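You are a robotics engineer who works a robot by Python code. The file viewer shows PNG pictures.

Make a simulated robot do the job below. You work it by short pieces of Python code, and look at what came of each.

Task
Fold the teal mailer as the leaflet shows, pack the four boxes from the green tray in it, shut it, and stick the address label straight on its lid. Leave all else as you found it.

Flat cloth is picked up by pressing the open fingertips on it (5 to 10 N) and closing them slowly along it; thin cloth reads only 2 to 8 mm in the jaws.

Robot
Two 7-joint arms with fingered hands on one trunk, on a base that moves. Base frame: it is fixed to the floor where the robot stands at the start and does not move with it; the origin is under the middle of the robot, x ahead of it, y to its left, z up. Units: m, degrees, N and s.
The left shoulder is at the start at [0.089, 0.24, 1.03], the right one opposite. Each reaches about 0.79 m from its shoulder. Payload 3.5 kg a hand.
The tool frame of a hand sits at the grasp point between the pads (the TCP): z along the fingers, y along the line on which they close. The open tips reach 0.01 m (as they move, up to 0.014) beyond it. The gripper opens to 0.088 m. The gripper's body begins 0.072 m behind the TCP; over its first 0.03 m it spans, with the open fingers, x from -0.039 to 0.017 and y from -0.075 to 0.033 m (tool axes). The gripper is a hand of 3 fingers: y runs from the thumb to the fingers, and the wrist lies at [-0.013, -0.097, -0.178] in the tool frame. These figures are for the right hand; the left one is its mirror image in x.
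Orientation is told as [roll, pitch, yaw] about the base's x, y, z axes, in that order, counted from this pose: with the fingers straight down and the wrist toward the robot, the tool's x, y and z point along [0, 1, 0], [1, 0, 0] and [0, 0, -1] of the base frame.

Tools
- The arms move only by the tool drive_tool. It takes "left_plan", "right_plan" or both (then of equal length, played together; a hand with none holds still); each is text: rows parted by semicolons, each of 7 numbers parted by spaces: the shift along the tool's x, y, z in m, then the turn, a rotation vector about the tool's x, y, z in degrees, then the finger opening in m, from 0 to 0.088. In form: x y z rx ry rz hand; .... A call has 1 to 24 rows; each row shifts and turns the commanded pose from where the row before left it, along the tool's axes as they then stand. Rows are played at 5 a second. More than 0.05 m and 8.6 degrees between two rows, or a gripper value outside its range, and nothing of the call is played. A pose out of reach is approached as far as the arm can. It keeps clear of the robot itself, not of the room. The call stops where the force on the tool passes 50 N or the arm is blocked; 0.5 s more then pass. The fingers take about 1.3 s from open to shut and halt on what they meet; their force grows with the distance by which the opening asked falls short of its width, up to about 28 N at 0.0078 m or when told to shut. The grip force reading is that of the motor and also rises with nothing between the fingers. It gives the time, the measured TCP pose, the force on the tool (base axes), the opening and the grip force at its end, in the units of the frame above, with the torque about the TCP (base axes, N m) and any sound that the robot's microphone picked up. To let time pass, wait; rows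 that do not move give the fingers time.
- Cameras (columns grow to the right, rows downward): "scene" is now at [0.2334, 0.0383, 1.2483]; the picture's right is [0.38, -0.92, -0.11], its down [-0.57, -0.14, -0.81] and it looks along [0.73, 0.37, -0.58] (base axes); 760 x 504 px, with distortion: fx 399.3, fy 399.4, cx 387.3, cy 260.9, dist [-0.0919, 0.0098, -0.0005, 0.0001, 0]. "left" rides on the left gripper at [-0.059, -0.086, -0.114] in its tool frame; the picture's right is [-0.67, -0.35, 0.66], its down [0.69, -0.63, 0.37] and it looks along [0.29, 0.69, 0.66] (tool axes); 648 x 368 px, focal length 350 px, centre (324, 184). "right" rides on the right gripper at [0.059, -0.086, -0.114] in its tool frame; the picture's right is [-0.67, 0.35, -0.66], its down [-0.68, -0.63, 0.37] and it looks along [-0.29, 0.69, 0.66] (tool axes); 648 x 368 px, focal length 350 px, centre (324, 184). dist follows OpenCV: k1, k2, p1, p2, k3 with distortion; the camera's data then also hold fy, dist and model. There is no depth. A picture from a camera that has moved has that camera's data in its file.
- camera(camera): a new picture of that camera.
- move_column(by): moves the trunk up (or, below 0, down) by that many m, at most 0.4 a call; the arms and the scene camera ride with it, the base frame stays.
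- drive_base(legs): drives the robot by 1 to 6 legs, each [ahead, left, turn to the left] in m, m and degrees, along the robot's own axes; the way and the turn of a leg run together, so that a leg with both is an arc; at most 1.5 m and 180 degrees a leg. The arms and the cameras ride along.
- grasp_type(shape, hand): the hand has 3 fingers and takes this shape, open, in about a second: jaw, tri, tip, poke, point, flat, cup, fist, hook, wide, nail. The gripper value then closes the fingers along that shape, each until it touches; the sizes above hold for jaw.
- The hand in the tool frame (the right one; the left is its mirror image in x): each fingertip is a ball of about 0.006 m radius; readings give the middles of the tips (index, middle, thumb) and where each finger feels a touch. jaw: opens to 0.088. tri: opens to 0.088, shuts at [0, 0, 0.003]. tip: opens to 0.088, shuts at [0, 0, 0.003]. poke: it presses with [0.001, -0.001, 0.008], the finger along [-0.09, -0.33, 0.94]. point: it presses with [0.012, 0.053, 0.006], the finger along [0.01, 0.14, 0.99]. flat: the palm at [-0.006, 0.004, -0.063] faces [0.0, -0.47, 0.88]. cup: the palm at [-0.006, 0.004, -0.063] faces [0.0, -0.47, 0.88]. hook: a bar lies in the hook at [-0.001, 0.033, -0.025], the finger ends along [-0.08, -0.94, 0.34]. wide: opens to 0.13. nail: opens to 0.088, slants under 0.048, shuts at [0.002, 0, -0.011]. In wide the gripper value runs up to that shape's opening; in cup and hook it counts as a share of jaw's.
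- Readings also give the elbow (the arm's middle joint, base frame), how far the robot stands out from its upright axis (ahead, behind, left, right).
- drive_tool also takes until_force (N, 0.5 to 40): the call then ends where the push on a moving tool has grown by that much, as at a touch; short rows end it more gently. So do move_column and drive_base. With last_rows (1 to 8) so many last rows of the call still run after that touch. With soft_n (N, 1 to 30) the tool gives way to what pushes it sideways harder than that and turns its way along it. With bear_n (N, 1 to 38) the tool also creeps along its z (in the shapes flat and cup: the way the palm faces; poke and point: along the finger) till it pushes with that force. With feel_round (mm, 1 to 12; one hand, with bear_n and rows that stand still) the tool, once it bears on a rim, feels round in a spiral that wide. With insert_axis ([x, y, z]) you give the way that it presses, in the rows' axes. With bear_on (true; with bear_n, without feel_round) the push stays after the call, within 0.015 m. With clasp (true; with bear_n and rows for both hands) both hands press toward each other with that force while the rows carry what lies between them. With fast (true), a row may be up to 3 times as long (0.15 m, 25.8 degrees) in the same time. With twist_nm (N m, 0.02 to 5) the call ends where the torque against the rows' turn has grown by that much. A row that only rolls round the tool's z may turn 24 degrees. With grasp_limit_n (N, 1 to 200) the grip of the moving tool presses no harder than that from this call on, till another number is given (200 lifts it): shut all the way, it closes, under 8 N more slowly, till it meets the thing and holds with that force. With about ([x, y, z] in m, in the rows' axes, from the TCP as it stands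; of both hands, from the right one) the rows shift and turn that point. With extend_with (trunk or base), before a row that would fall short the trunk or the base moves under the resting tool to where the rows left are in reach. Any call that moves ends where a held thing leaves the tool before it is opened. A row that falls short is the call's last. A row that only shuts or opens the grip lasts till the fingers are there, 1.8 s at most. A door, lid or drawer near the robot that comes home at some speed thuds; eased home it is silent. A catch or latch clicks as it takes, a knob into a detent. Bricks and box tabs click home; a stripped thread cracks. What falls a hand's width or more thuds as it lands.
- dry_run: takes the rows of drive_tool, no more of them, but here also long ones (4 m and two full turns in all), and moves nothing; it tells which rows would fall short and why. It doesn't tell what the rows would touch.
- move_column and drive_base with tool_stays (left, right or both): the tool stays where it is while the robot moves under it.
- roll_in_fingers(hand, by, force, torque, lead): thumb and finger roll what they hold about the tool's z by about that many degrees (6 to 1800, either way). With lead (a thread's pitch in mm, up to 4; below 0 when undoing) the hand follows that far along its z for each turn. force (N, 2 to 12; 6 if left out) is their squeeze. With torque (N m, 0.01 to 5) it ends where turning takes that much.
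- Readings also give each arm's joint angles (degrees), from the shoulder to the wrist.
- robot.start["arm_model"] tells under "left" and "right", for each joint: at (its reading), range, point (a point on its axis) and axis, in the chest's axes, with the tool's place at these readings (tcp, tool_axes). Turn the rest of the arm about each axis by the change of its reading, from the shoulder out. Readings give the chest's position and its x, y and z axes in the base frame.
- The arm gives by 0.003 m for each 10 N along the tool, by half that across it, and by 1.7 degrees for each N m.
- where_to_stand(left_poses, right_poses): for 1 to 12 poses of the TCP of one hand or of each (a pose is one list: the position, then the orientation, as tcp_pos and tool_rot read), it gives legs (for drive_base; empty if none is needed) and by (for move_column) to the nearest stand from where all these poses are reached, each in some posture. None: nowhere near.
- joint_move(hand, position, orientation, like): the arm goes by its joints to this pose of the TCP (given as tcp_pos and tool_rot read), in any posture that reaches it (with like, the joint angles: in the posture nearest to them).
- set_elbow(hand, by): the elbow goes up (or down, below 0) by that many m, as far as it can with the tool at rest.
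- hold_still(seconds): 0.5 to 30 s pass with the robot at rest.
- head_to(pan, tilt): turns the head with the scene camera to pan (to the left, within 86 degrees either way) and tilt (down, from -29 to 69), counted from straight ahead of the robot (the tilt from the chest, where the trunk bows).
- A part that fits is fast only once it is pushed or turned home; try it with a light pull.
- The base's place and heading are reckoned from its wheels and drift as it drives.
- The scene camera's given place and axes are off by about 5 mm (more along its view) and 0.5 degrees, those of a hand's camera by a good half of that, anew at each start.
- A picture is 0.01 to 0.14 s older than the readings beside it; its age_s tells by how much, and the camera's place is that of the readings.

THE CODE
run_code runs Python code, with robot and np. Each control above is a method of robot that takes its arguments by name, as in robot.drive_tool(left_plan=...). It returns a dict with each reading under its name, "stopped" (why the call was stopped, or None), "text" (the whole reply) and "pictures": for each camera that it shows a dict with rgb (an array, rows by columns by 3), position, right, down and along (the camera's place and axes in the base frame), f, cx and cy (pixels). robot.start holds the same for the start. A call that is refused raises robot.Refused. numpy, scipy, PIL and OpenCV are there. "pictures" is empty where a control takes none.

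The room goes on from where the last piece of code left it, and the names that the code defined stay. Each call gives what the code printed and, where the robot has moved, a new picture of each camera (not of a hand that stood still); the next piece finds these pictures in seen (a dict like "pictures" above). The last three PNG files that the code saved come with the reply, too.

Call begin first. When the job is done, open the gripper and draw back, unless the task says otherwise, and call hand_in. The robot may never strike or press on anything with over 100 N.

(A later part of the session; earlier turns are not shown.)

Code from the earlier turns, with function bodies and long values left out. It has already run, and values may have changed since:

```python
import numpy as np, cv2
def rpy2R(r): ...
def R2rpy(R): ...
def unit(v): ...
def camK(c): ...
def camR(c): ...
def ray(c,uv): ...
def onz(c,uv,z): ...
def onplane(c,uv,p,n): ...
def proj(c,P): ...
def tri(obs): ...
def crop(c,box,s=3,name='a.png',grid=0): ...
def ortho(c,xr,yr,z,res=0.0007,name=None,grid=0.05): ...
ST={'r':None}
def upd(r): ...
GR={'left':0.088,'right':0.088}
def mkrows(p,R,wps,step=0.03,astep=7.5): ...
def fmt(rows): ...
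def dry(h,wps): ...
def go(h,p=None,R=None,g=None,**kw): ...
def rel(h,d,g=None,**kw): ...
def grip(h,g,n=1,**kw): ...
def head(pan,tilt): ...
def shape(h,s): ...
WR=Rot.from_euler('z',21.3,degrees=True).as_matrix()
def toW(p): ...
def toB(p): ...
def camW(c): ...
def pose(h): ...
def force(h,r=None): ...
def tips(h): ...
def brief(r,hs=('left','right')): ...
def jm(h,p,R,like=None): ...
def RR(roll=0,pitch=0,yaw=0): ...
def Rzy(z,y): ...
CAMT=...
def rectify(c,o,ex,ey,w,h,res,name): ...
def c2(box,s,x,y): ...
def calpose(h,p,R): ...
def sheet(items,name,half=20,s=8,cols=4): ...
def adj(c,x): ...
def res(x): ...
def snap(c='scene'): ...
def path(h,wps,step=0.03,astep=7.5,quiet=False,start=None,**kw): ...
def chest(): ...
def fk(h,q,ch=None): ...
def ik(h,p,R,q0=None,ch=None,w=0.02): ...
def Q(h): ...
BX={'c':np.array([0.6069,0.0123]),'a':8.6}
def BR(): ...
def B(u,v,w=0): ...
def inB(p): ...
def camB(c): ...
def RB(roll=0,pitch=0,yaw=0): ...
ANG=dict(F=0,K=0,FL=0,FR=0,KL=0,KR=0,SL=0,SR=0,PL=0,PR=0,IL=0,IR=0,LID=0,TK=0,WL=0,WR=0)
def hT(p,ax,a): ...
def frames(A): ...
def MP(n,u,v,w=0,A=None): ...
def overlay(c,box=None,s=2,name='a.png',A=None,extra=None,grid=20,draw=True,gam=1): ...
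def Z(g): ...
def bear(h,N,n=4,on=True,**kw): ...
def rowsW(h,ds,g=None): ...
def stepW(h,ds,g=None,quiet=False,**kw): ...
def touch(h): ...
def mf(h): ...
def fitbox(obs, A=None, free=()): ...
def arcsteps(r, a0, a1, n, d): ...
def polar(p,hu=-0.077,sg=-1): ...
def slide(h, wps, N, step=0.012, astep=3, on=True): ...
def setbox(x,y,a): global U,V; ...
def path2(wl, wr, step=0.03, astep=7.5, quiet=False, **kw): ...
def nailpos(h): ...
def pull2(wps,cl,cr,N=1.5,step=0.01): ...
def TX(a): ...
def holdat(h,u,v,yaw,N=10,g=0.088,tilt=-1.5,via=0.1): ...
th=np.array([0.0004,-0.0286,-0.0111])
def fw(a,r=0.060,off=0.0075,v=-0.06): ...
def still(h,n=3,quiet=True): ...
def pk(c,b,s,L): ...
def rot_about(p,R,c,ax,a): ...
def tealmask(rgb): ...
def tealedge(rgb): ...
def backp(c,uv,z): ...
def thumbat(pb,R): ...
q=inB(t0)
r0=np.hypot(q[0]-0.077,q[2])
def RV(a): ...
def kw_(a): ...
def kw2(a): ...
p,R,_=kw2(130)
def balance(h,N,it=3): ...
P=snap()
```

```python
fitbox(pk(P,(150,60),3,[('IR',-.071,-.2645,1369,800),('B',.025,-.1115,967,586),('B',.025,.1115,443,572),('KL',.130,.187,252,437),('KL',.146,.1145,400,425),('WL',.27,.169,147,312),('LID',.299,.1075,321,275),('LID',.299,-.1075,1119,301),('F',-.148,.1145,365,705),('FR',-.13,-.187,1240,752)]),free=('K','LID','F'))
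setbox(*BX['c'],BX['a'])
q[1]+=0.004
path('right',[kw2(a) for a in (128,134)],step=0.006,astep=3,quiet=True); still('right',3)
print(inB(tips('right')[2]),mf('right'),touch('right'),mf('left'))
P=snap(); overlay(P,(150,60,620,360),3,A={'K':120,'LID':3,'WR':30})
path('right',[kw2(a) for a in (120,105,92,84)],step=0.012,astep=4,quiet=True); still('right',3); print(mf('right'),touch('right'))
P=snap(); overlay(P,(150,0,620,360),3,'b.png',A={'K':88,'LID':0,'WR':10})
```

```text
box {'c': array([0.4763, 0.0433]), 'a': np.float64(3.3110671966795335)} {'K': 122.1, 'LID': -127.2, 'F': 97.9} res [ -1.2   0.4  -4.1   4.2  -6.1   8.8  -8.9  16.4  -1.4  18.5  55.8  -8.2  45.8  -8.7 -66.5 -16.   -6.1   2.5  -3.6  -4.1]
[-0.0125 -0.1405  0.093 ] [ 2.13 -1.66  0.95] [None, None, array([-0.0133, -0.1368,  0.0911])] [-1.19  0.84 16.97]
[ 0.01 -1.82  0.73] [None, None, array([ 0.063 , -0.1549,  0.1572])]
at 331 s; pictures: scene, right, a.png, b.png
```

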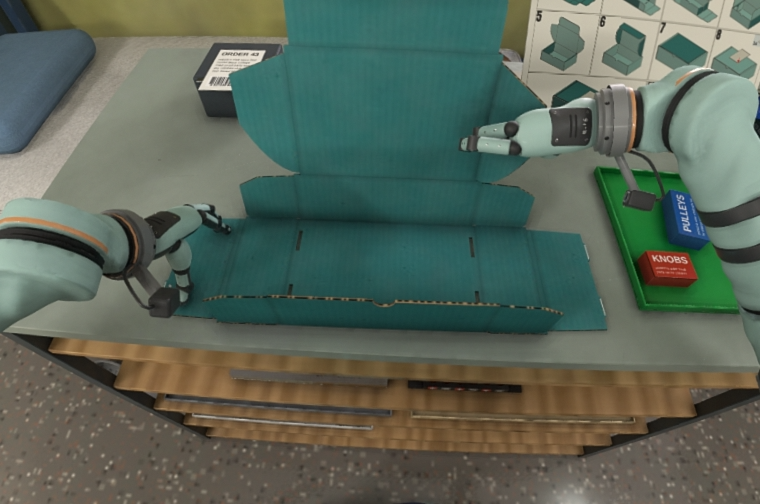

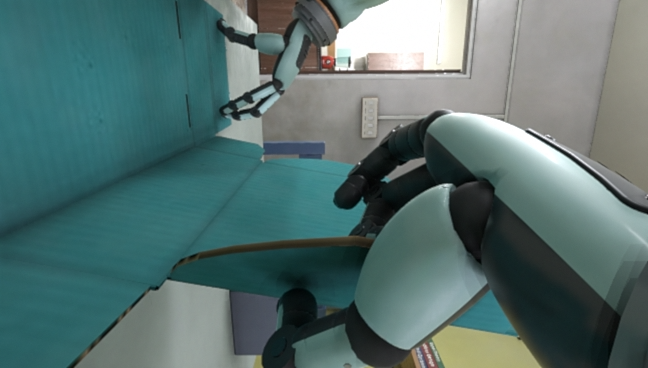

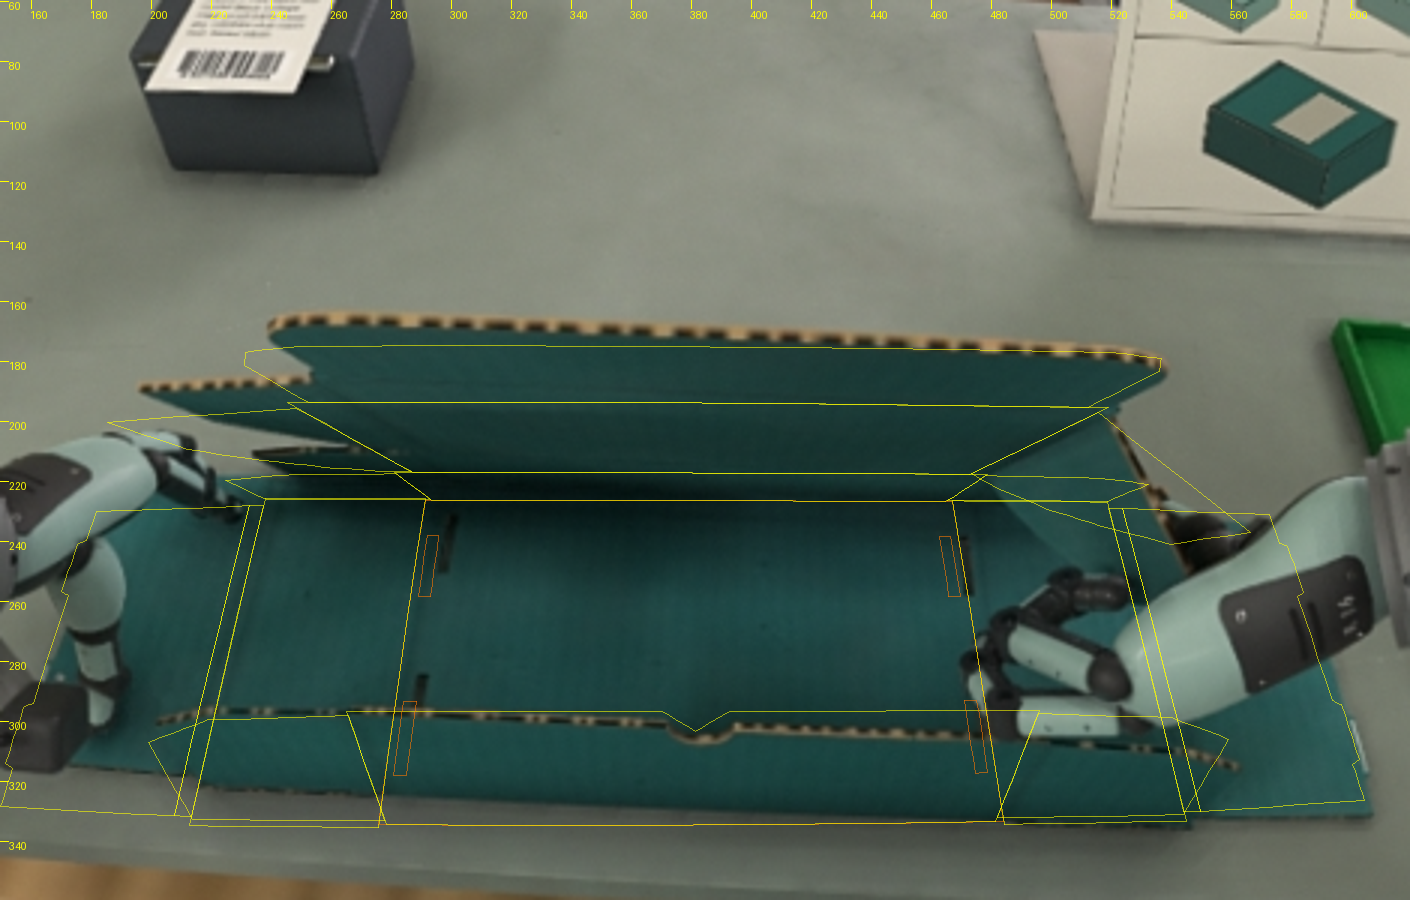

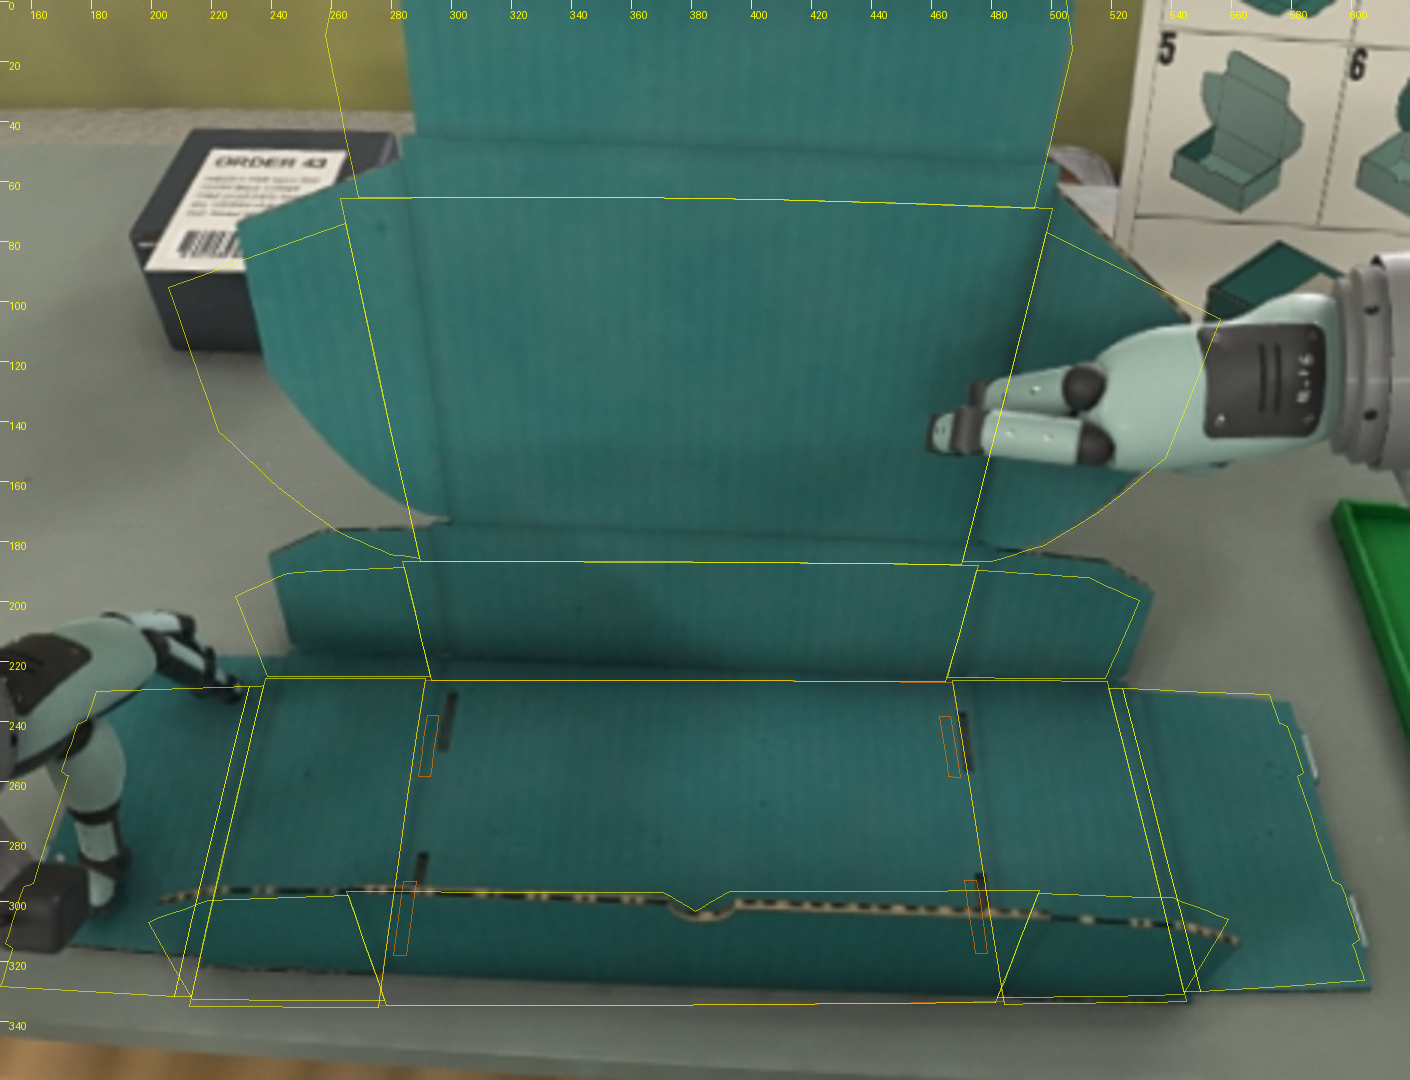

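```python
p,R=pose('right')
path('right',[(p+[0.004,-0.03,0.0],R,0.044),(p+[0.0,-0.09,0.01],R,0.044),(p+[-0.03,-0.14,0.0],RB(0,-10,70),0.044)],step=0.012)
setbox(0.486,0.039,0.8); ANG.update(F=89,K=86,LID=-2,WR=20)
P=snap(); overlay(P,(150,0,620,360),3,draw=False)
C=snap('right'); overlay(C,None,2,'b.png')
```

```text
t=334.9 stop=None
 R p=[ 0.5394 -0.2015  0.9492] rot=[-0.1 -9.9 73.1] F=[ 0.5 -0.2 -1. ] T=[ 0.03 -0.   -0.01] gap=0.0446 gf=0.0
  left_still pressing with: 17
  left_touch: [None, [0.0077, 0.053, 0.0091], [-0.0001, -0.0571, 0.0014]]
  right joints allow a turn about the tool's z of: [130.0, -40.0]
at 335 s; pictures: scene, right, a.png, b.png
```

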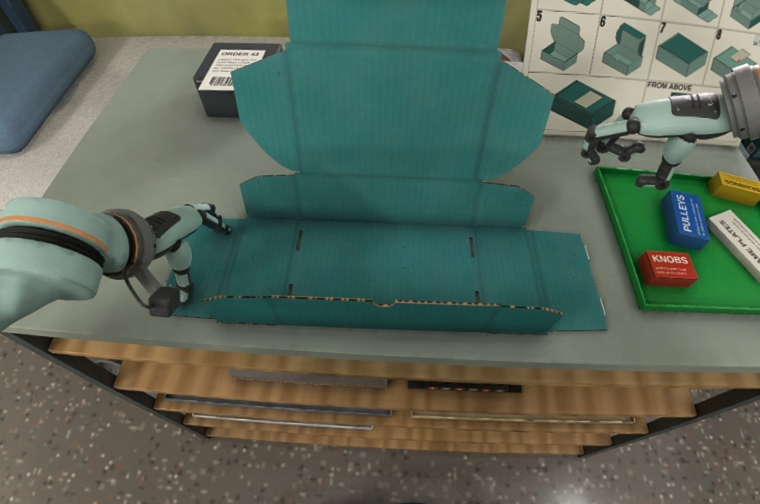

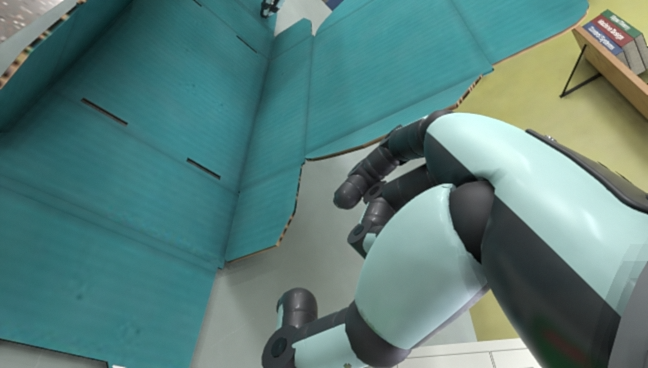

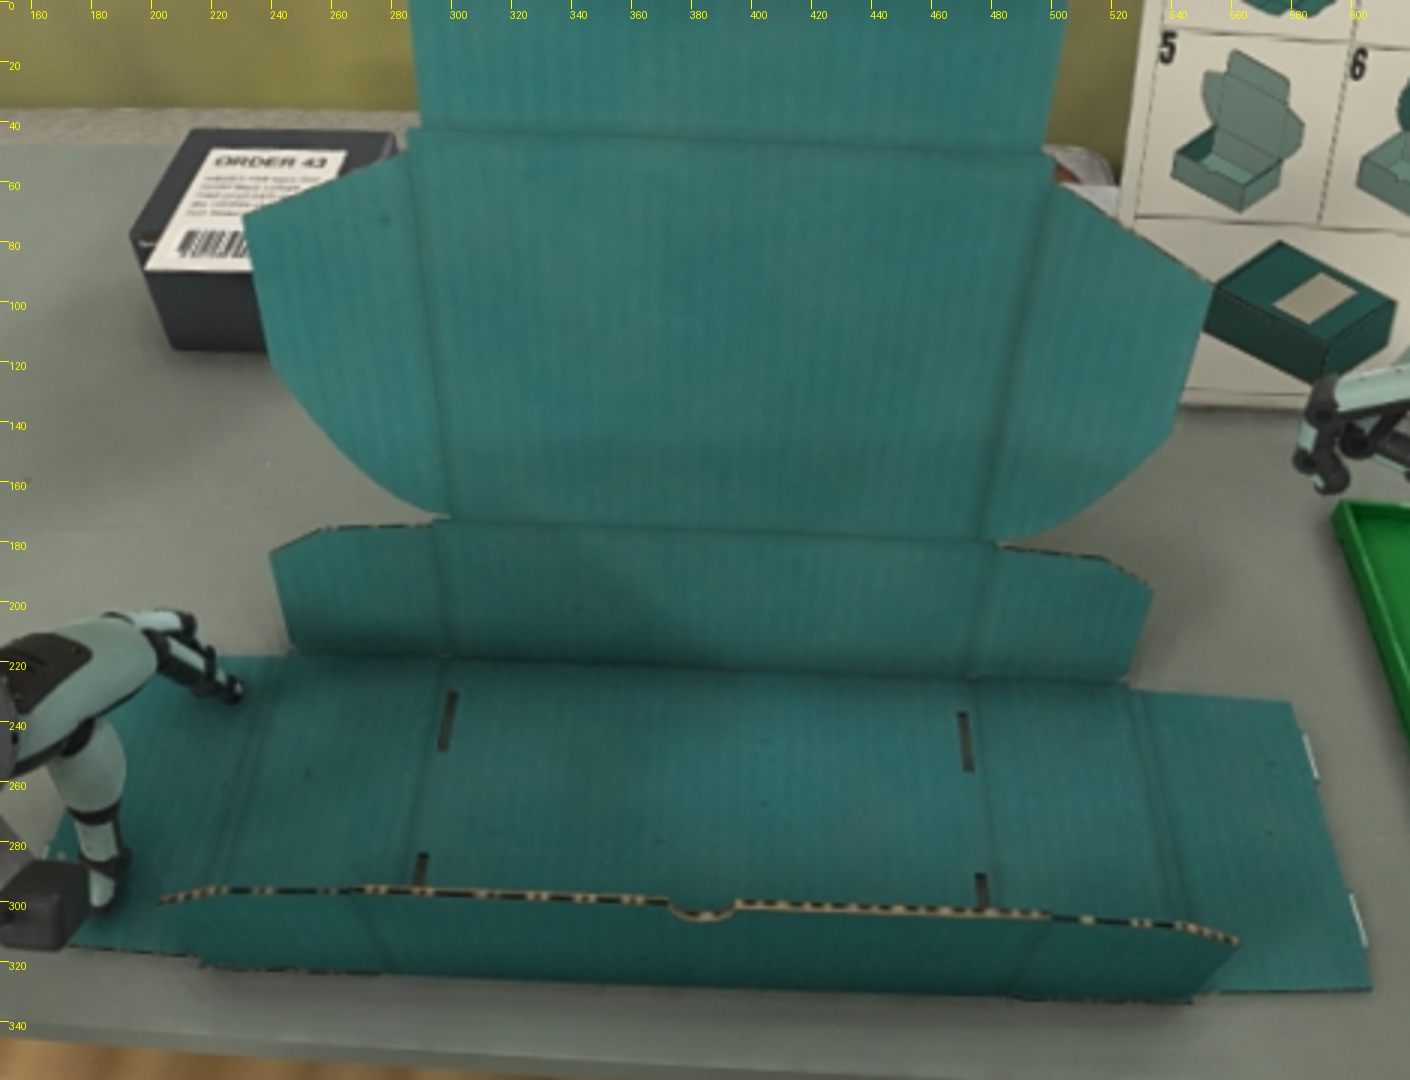

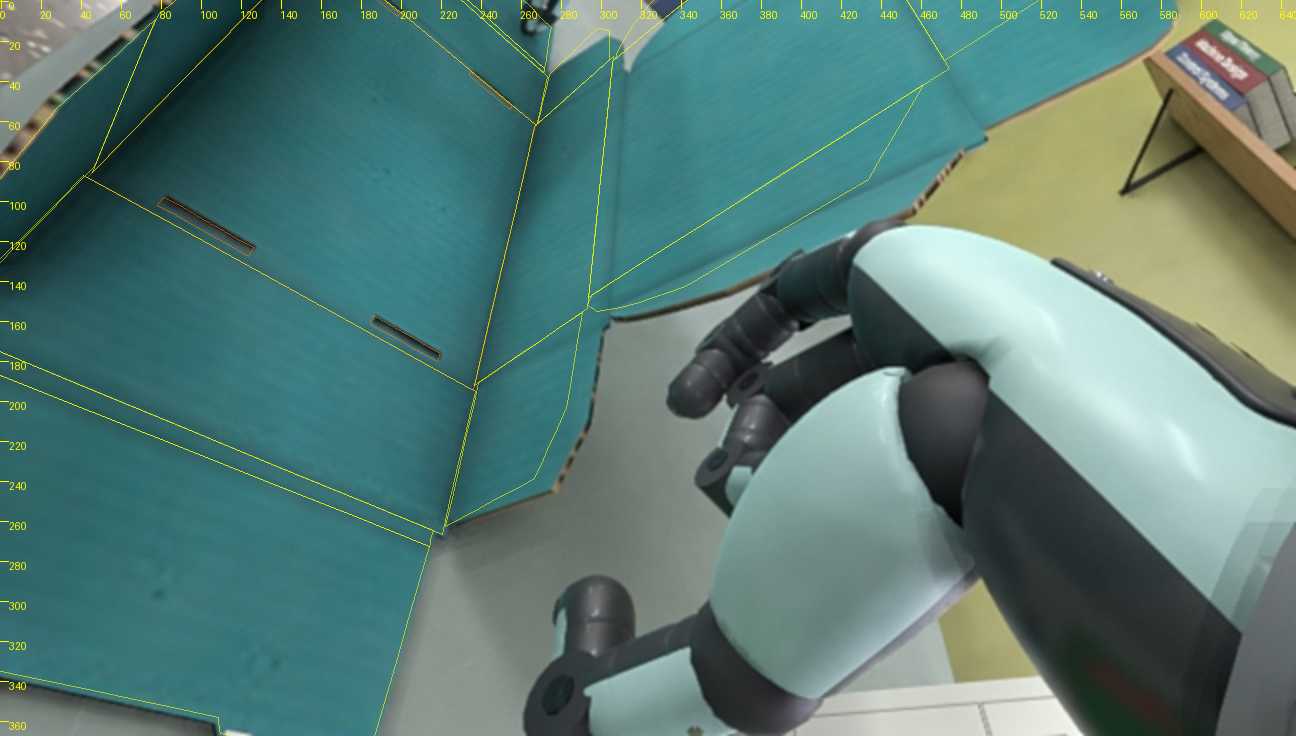

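```python
fitbox(pk(P,(150,0),3,[('IR',-.071,-.2645,1371,988),('IR',.071,-.2645,1289,702),('B',.025,-.1115,968,772),('B',.025,.1115,443,751),('B',.057,.1115,453,691),('KL',.130,.187,270,552),('KR',.130,-.187,1153,590),('WL',.27,.169,243,214),('WR',.27,-.169,1215,286),('LID',.299,.1075,406,128),('LID',.299,-.1075,1054,154),('F',-.148,.1145,352,889),('F',-.148,-.1145,1050,915),('FR',-.13,-.187,1240,942)])+pk(C,(0,0),2,[('KR',.130,-.187,556,489),('K',.149,-.1145,608,320),('LID',.299,-.1075,987,141)]),free=('K','LID','F','WR'))
overlay(P,(150,0,620,360),3); overlay(C,None,2,'b.png')
```

```text
box {'c': array([0.4858, 0.0384]), 'a': np.float64(0.8559820186089632)} {'K': 77.3, 'LID': -0.3, 'F': 87.0, 'WR': 32.3} res [ 0.2 -0.7 -0.3 -0.9 -0.1 -0.7  0.3 -0.   0.6  0.2  0.3 -0.3  0.1 -1.9 -0.6 -1.2 -1.5 -1.5 -0.2 -1.5 -0.1 -1.4  0.2  0.2 -0.  -0.2  0.2 -0.1 -3.
  0.7 -1.6  2.6 -4.1 -0.4]
at 335 s; pictures: a.png, b.png
```

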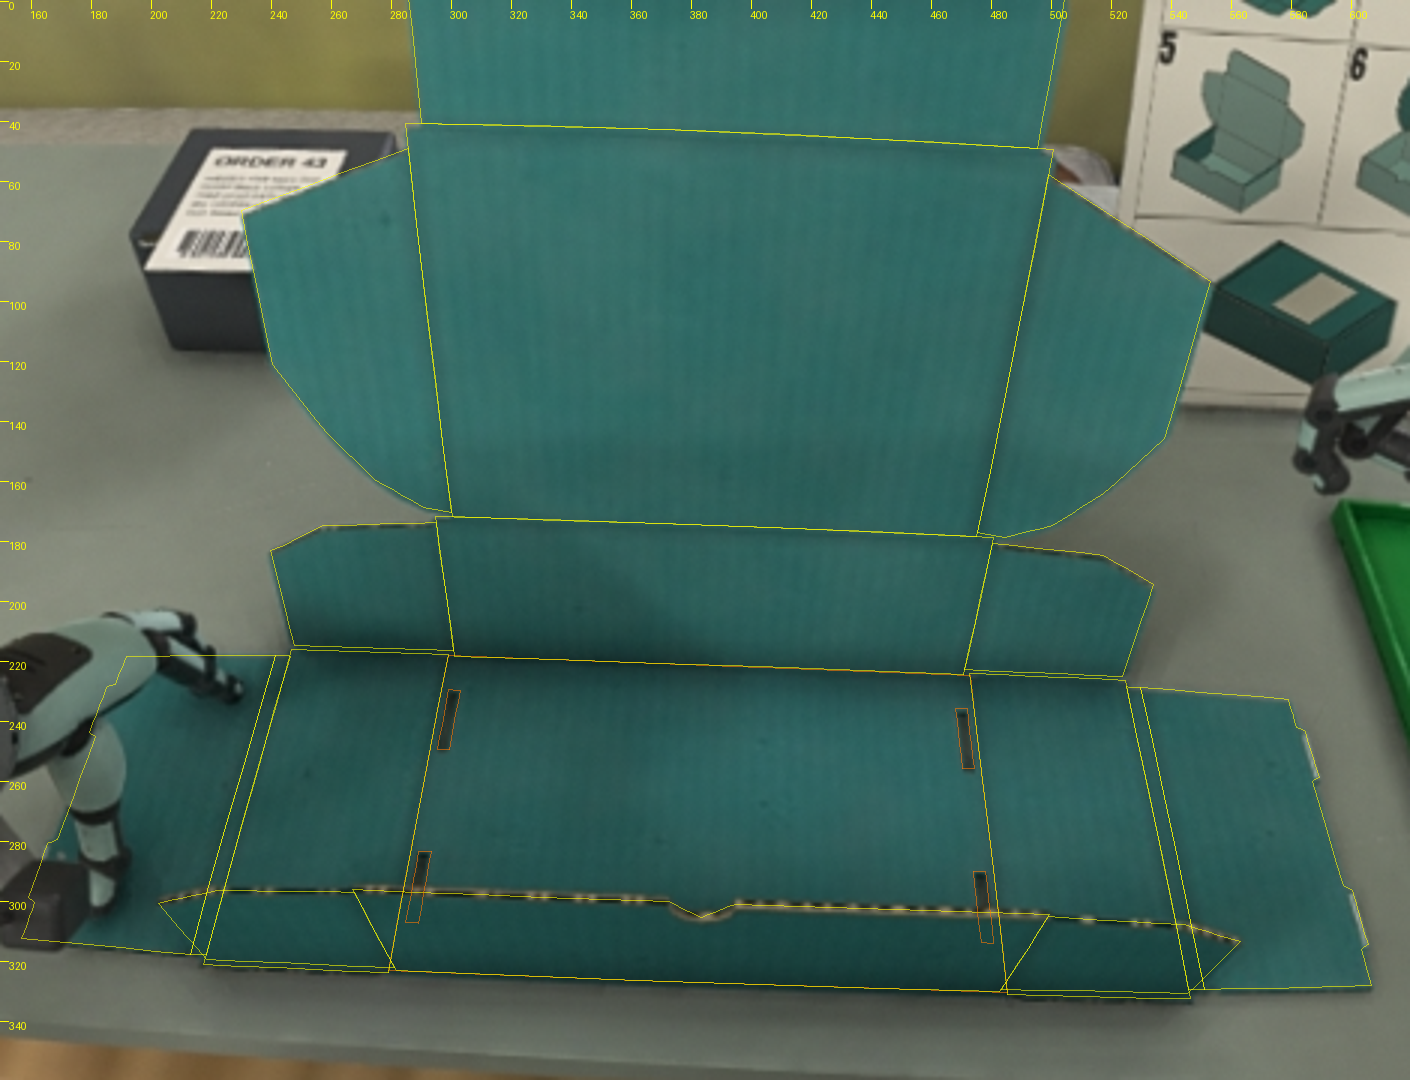

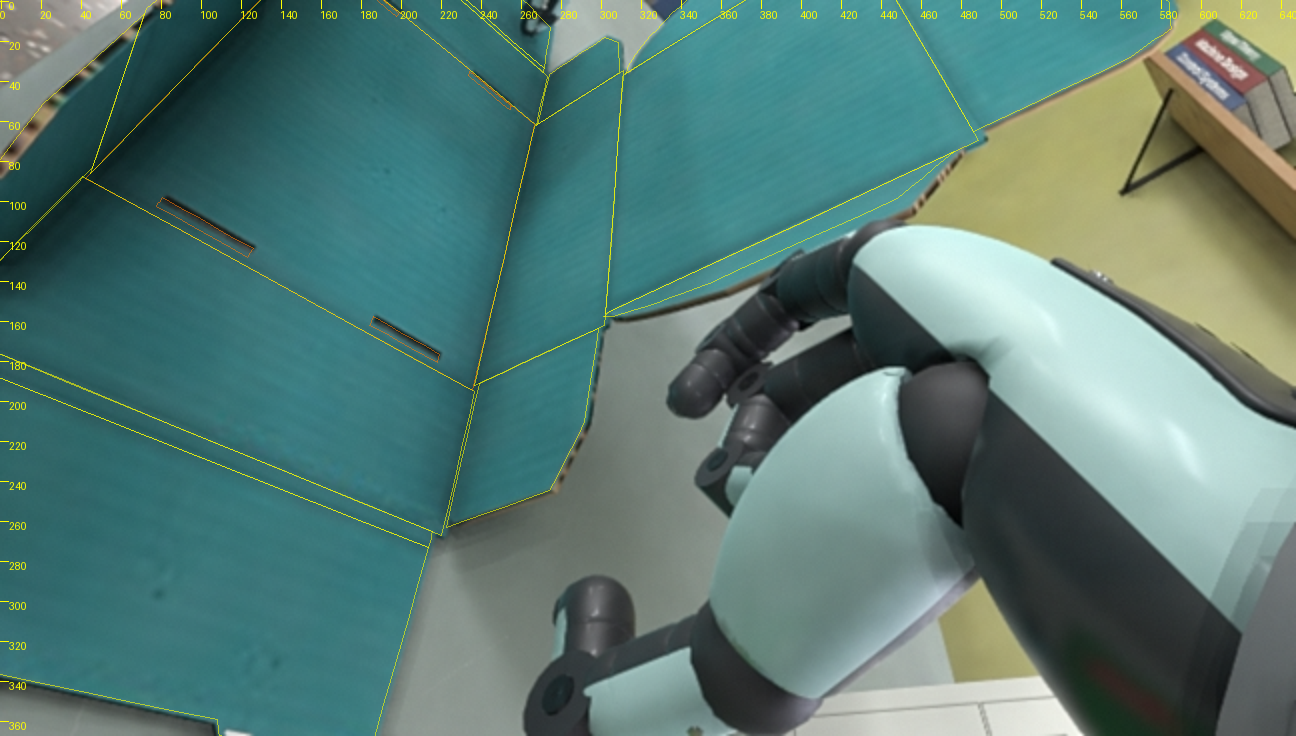

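```python
setbox(*BX['c'],BX['a']); ANG['WR']=22
def kt(a,dv=0,r=0.262,off=0.007):
    R=RV(0.55*(a-77))@RB(0,-35,115)
    return (MP('K',0.077+r,-0.086+dv,-off,{'K':a})-R@th,R,0.044)
for a in (72,100,135):
    p,R,_=kt(a); print(inB(p+R@CAMT['right'][0]),inB(p+R@np.array([-0.013,-0.097,-0.178])),ik('right',p,R,Q('right')))
print(dry('right',[kt(72,-0.1),kt(72),kt(100),kt(120),kt(136)]))
```

```text
[ 0.1588 -0.2069  0.2997] [ 0.2455 -0.2179  0.3417] (array([ 105.,   30.,    0.,   11.,  161., -155.,  -13.]), 0.0013, 0.3, array([ 0.45, -0.18,  1.12]))
[ 0.0191 -0.2069  0.3085] [ 0.0915 -0.2179  0.3721] (array([  76.,   53.,  -19.,   91.,  161., -102.,  -24.]), 0.0008, 0.2, array([ 0.41, -0.33,  1.02]))
[-0.1375 -0.2069  0.2304] [-0.0901 -0.2179  0.3143] (array([ 52.,  65.,  -9., 137., 139., -75., -31.]), 0.0, 0.0, array([ 0.34, -0.41,  0.98]))
right hand would fall short: row 1, 2 (row 1: joint 5 at its end (1 is at the shoulder); short by 0.061 m and 16.0 degrees; another posture of the arm reaches the last pose; with extend_with the robot looks for a place from which the rows are in reach)
right fingertips at the last pose, as now bent (base frame): [[0.415, 0.002, 1.026], [0.445, -0.023, 1.044], [0.463, -0.024, 1.009]]
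at 335 s; pictures: scene
```

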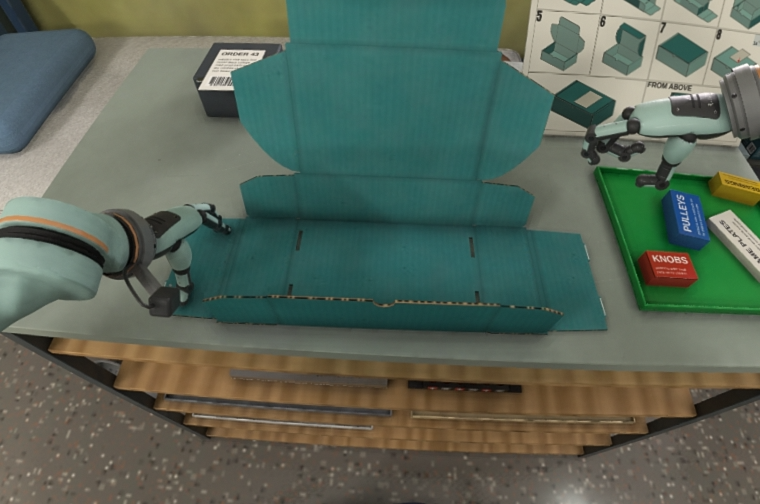

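```python
def kt(a,dv=0,r=0.262,off=0.007):
    R=RV(30+0.25*(a-77))@RB(0,-35,np.interp(a,[72,135],[92,122]))
    return (MP('K',0.077+r,-0.086+dv,-off,{'K':a})-R@th,R,0.044)
W_=[kt(71,-0.1),kt(71),kt(100),kt(120),kt(136)]
t=dry('right',W_); print(t)
if t.startswith('every'):
    r=path('right',[kt(71,-0.1),kt(71,-0.04)]); print(Q('right'))
    r=path('right',[kt(71),kt(76)],step=0.008,until_force=2)
    C=snap('right'); overlay(C,None,2,'b.png')
```

```text
every row is in reach
right fingertips at the last pose, as now bent (base frame): [[0.41, -0.003, 1.015], [0.437, -0.025, 1.039], [0.462, -0.024, 1.009]]
t=337.2 stop=None
 R p=[ 0.6512 -0.0542  1.0739] rot=[-32.9 -29.6 110.7] F=[-0.2 -0.   0.1] T=[0.04 0.01 0.02] gap=0.0446 gf=0.1
  left_still pressing with: 17
  left_touch: [None, [0.0077, 0.0521, 0.0085], [0.0003, -0.0572, 0.0002]]
  right joints allow a turn about the tool's z of: [160.0, -60.0]
[ 72.2  52.1 -12.9  78.9 139.4 -87.  -45.8]
t=340.1 stop=None
 R p=[ 0.6278 -0.0153  1.0776] rot=[-34.3 -28.1 113.2] F=[-0.7  0.7 -0.7] T=[-0.01  0.04  0.02] gap=0.0448 gf=0.1
  left_still pressing with: 17
  left_touch: [None, [0.0083, 0.0534, 0.0085], [0.0006, -0.0574, 0.0]]
  right joints allow a turn about the tool's z of: [150.0, -80.0]
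at 340 s; pictures: scene, right, b.png
```

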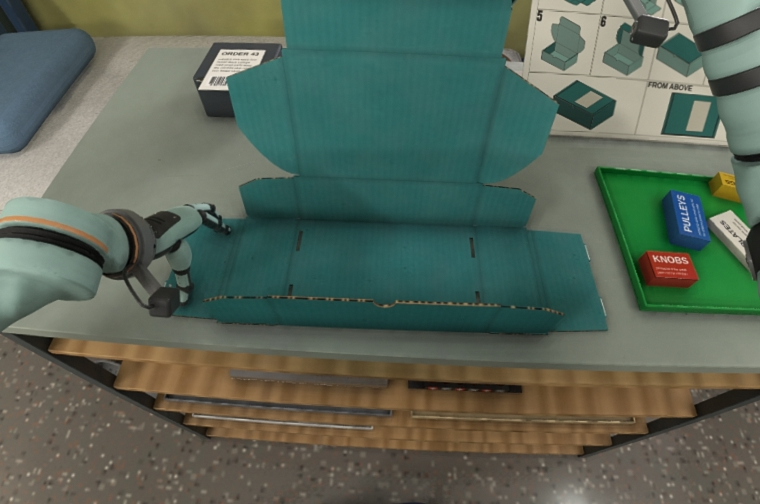

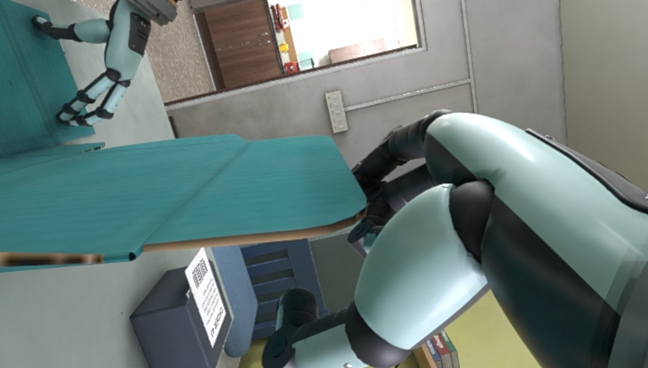

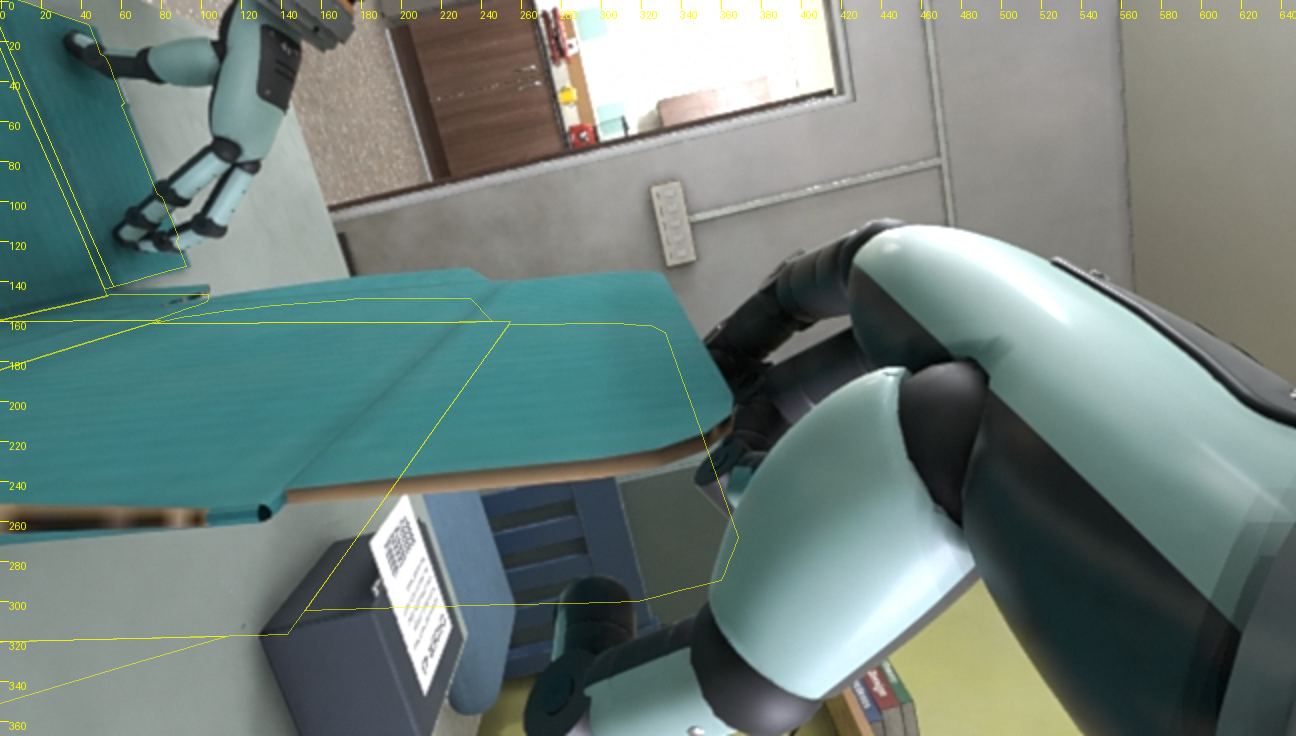

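```python
ix=np.array([0.0002,0.0279,-0.012])
q_=inB(tips('right')[0]); print(q_,np.hypot(q_[0]-0.077,q_[2]),np.degrees(np.arctan2(q_[2],q_[0]-0.077)))
def ki(a,r=0.258,v=-0.05):
    R=RV(30+0.6*(a-82))@RB(0,-35,94)
    return (B(0.077+r*np.cos(np.radians(a)),v,r*np.sin(np.radians(a)))-R@ix,R,0.044)
t=dry('right',[ki(a) for a in (82,100,120,136)]); print(t)
if t.startswith('every'):
    path('right',[ki(a) for a in (82,95,110,122)],step=0.015,astep=4,quiet=True); still('right',3); print(mf('right'),touch('right'),Q('right'))
    P=snap(); overlay(P,(150,60,620,360),3,A={'K':120,'LID':4})
```

```text
[ 0.1272 -0.04    0.2791] 0.28357164358712333 79.7960381590988
right hand would fall short: row 4 (row 4: joint 4 at its end (1 is at the shoulder); short by 0.036 m and 5.0 degrees; the last pose is in reach with the trunk moved by 0.05 m; with extend_with the robot looks for a place from which the rows are in reach)
right fingertips at the last pose, as now bent (base frame): [[0.45, 0.009, 1.0], [0.465, -0.029, 1.012], [0.496, -0.023, 0.988]]
at 340 s; pictures: scene
```

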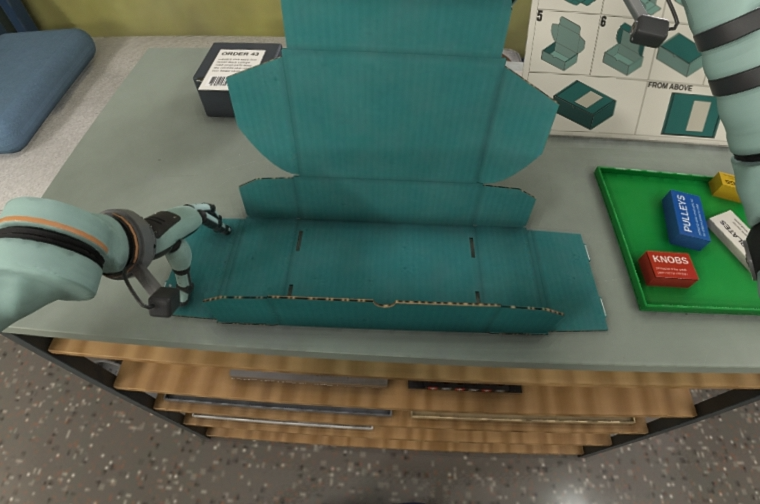

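```python
def ki(a,r=0.258,v=-0.05):
    R=RV(30+0.15*(a-82))@RB(0,-35,np.interp(a,[82,136],[94,108]))
    return (B(0.077+r*np.cos(np.radians(a)),v,r*np.sin(np.radians(a)))-R@ix,R,0.044)
t=dry('right',[ki(a) for a in (82,100,120,136)]); print(t)
if t.startswith('every'):
    path('right',[ki(a) for a in (80,95,110,122)],step=0.015,astep=4,quiet=True); still('right',3); print(mf('right'),touch('right'),Q('right'))
    P=snap(); overlay(P,(150,60,620,360),3,A={'K':120,'LID':4})
```

```text
every row is in reach
right fingertips at the last pose, as now bent (base frame): [[0.449, 0.009, 1.0], [0.475, -0.021, 1.017], [0.495, -0.021, 0.983]]
[0.55 0.37 0.07] [array([-0.0822, -0.0482,  0.2366]), None, None] [ 49.   60.9  -4.8 128.9 131.9 -74.  -35.8]
at 345 s; pictures: scene, right, a.png
```

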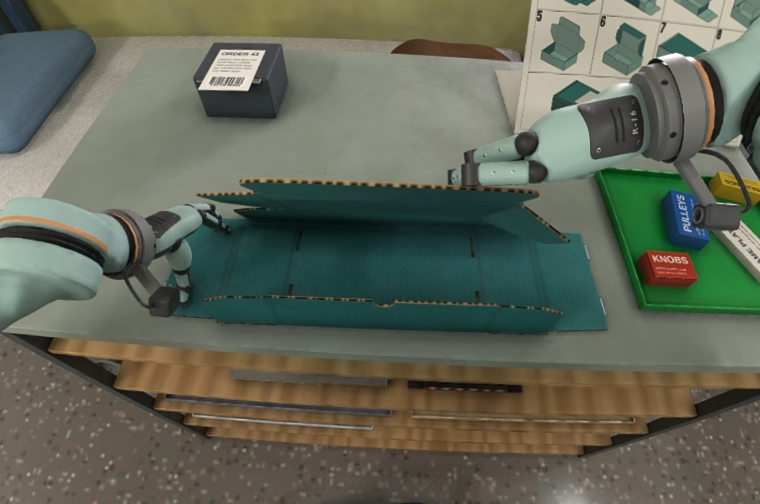

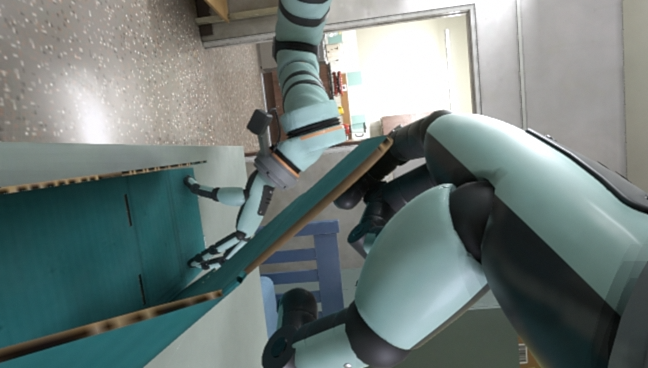

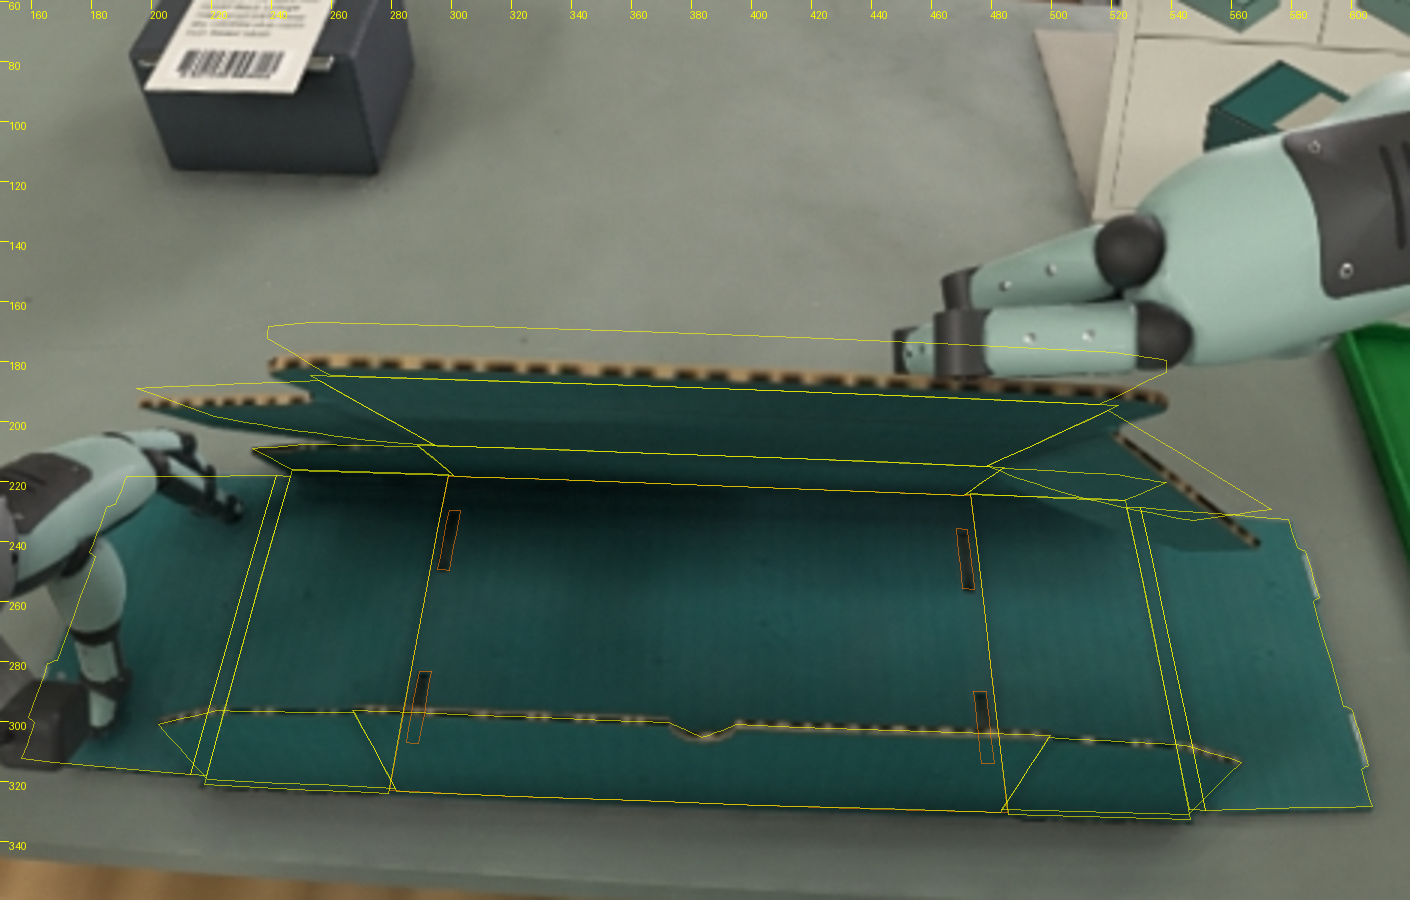

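```python
path('right',[ki(a) for a in (127,132.5)],step=0.015,astep=4,quiet=True); still('right',5); print(mf('right'),touch('right'),Q('right'))
path('right',[ki(a) for a in (120,105,92,82,76)],step=0.02,astep=5,quiet=True); still('right',3); print(mf('right'),touch('right'))
P=snap(); overlay(P,(150,0,620,360),3,A={'K':87,'LID':0,'WR':30})
```

```text
[ 0.44 -0.02  0.37] [array([-0.1095, -0.0439,  0.1943]), None, None] [ 43.   61.5  -3.7 137.  128.5 -72.3 -35.6]
[-0.16  0.    0.25] None
at 351 s; pictures: scene, right, a.png
```

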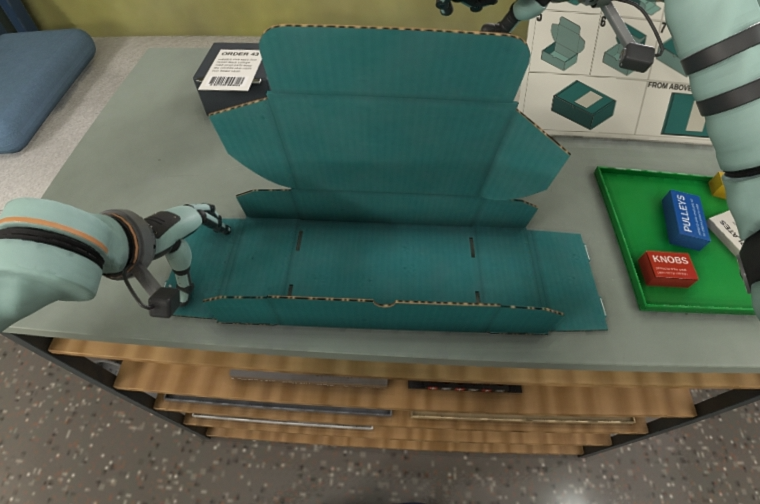

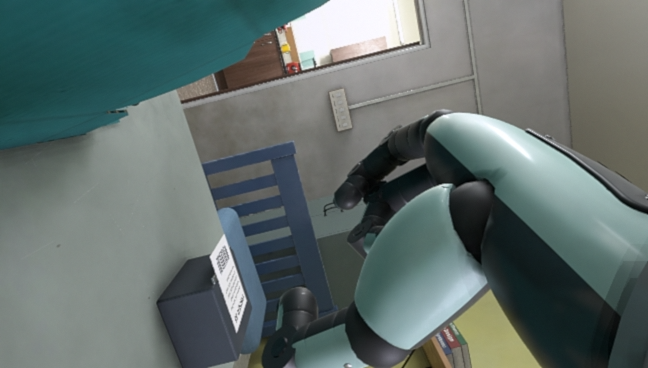

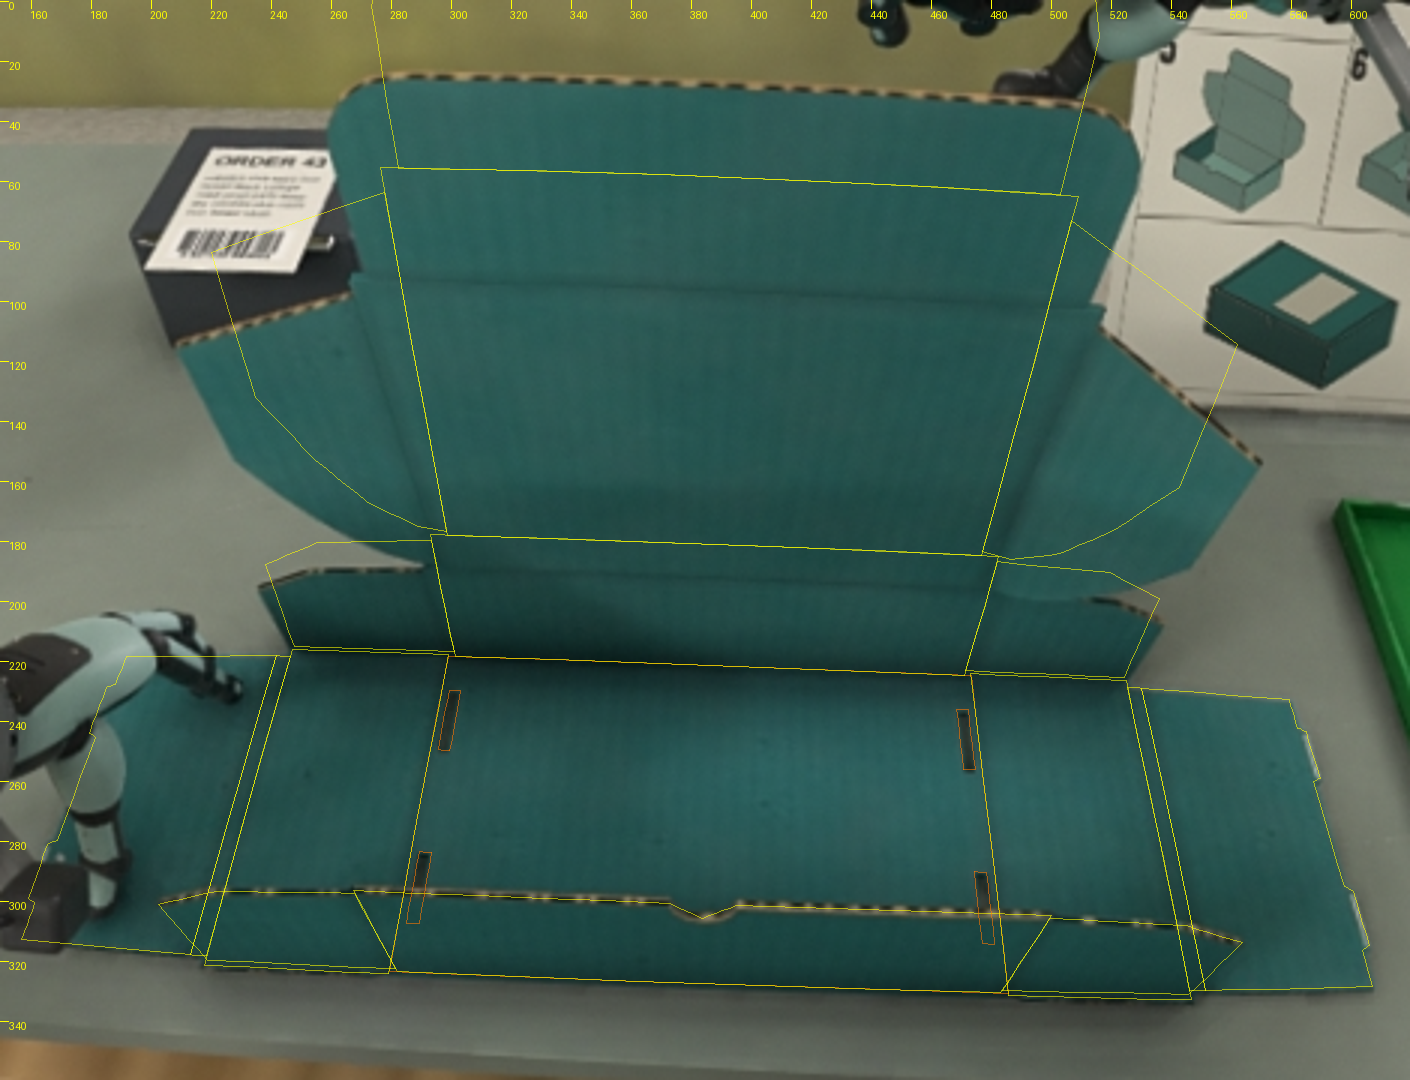

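```python
p,R=pose('right')
path('right',[(p+[0,-0.16,0.01],R,0.044),(B(0.0,-0.24,0.27),RB(0,-20,50),0.044)])
shape('right','jaw')
ANG.update(K=101,LID=0,WR=30)
P=snap(); C=snap('right')
overlay(P,(150,0,620,360),3); overlay(C,None,2,'b.png')
```

```text
t=354.7 stop=None
 R p=[ 0.4918 -0.1991  1.0933] rot=[ -0.3 -19.6  50.5] F=[-0.4 -0.5 -0.7] T=[-0.04  0.01  0.02] gap=0.0444 gf=0.0
  left_still pressing with: 17
  left_touch: [None, [0.0075, 0.0539, 0.0091], [-0.0018, -0.0579, 0.0003]]
  right joints allow a turn about the tool's z of: [130.0, -50.0]
at 356 s; pictures: scene, right, a.png, b.png
```

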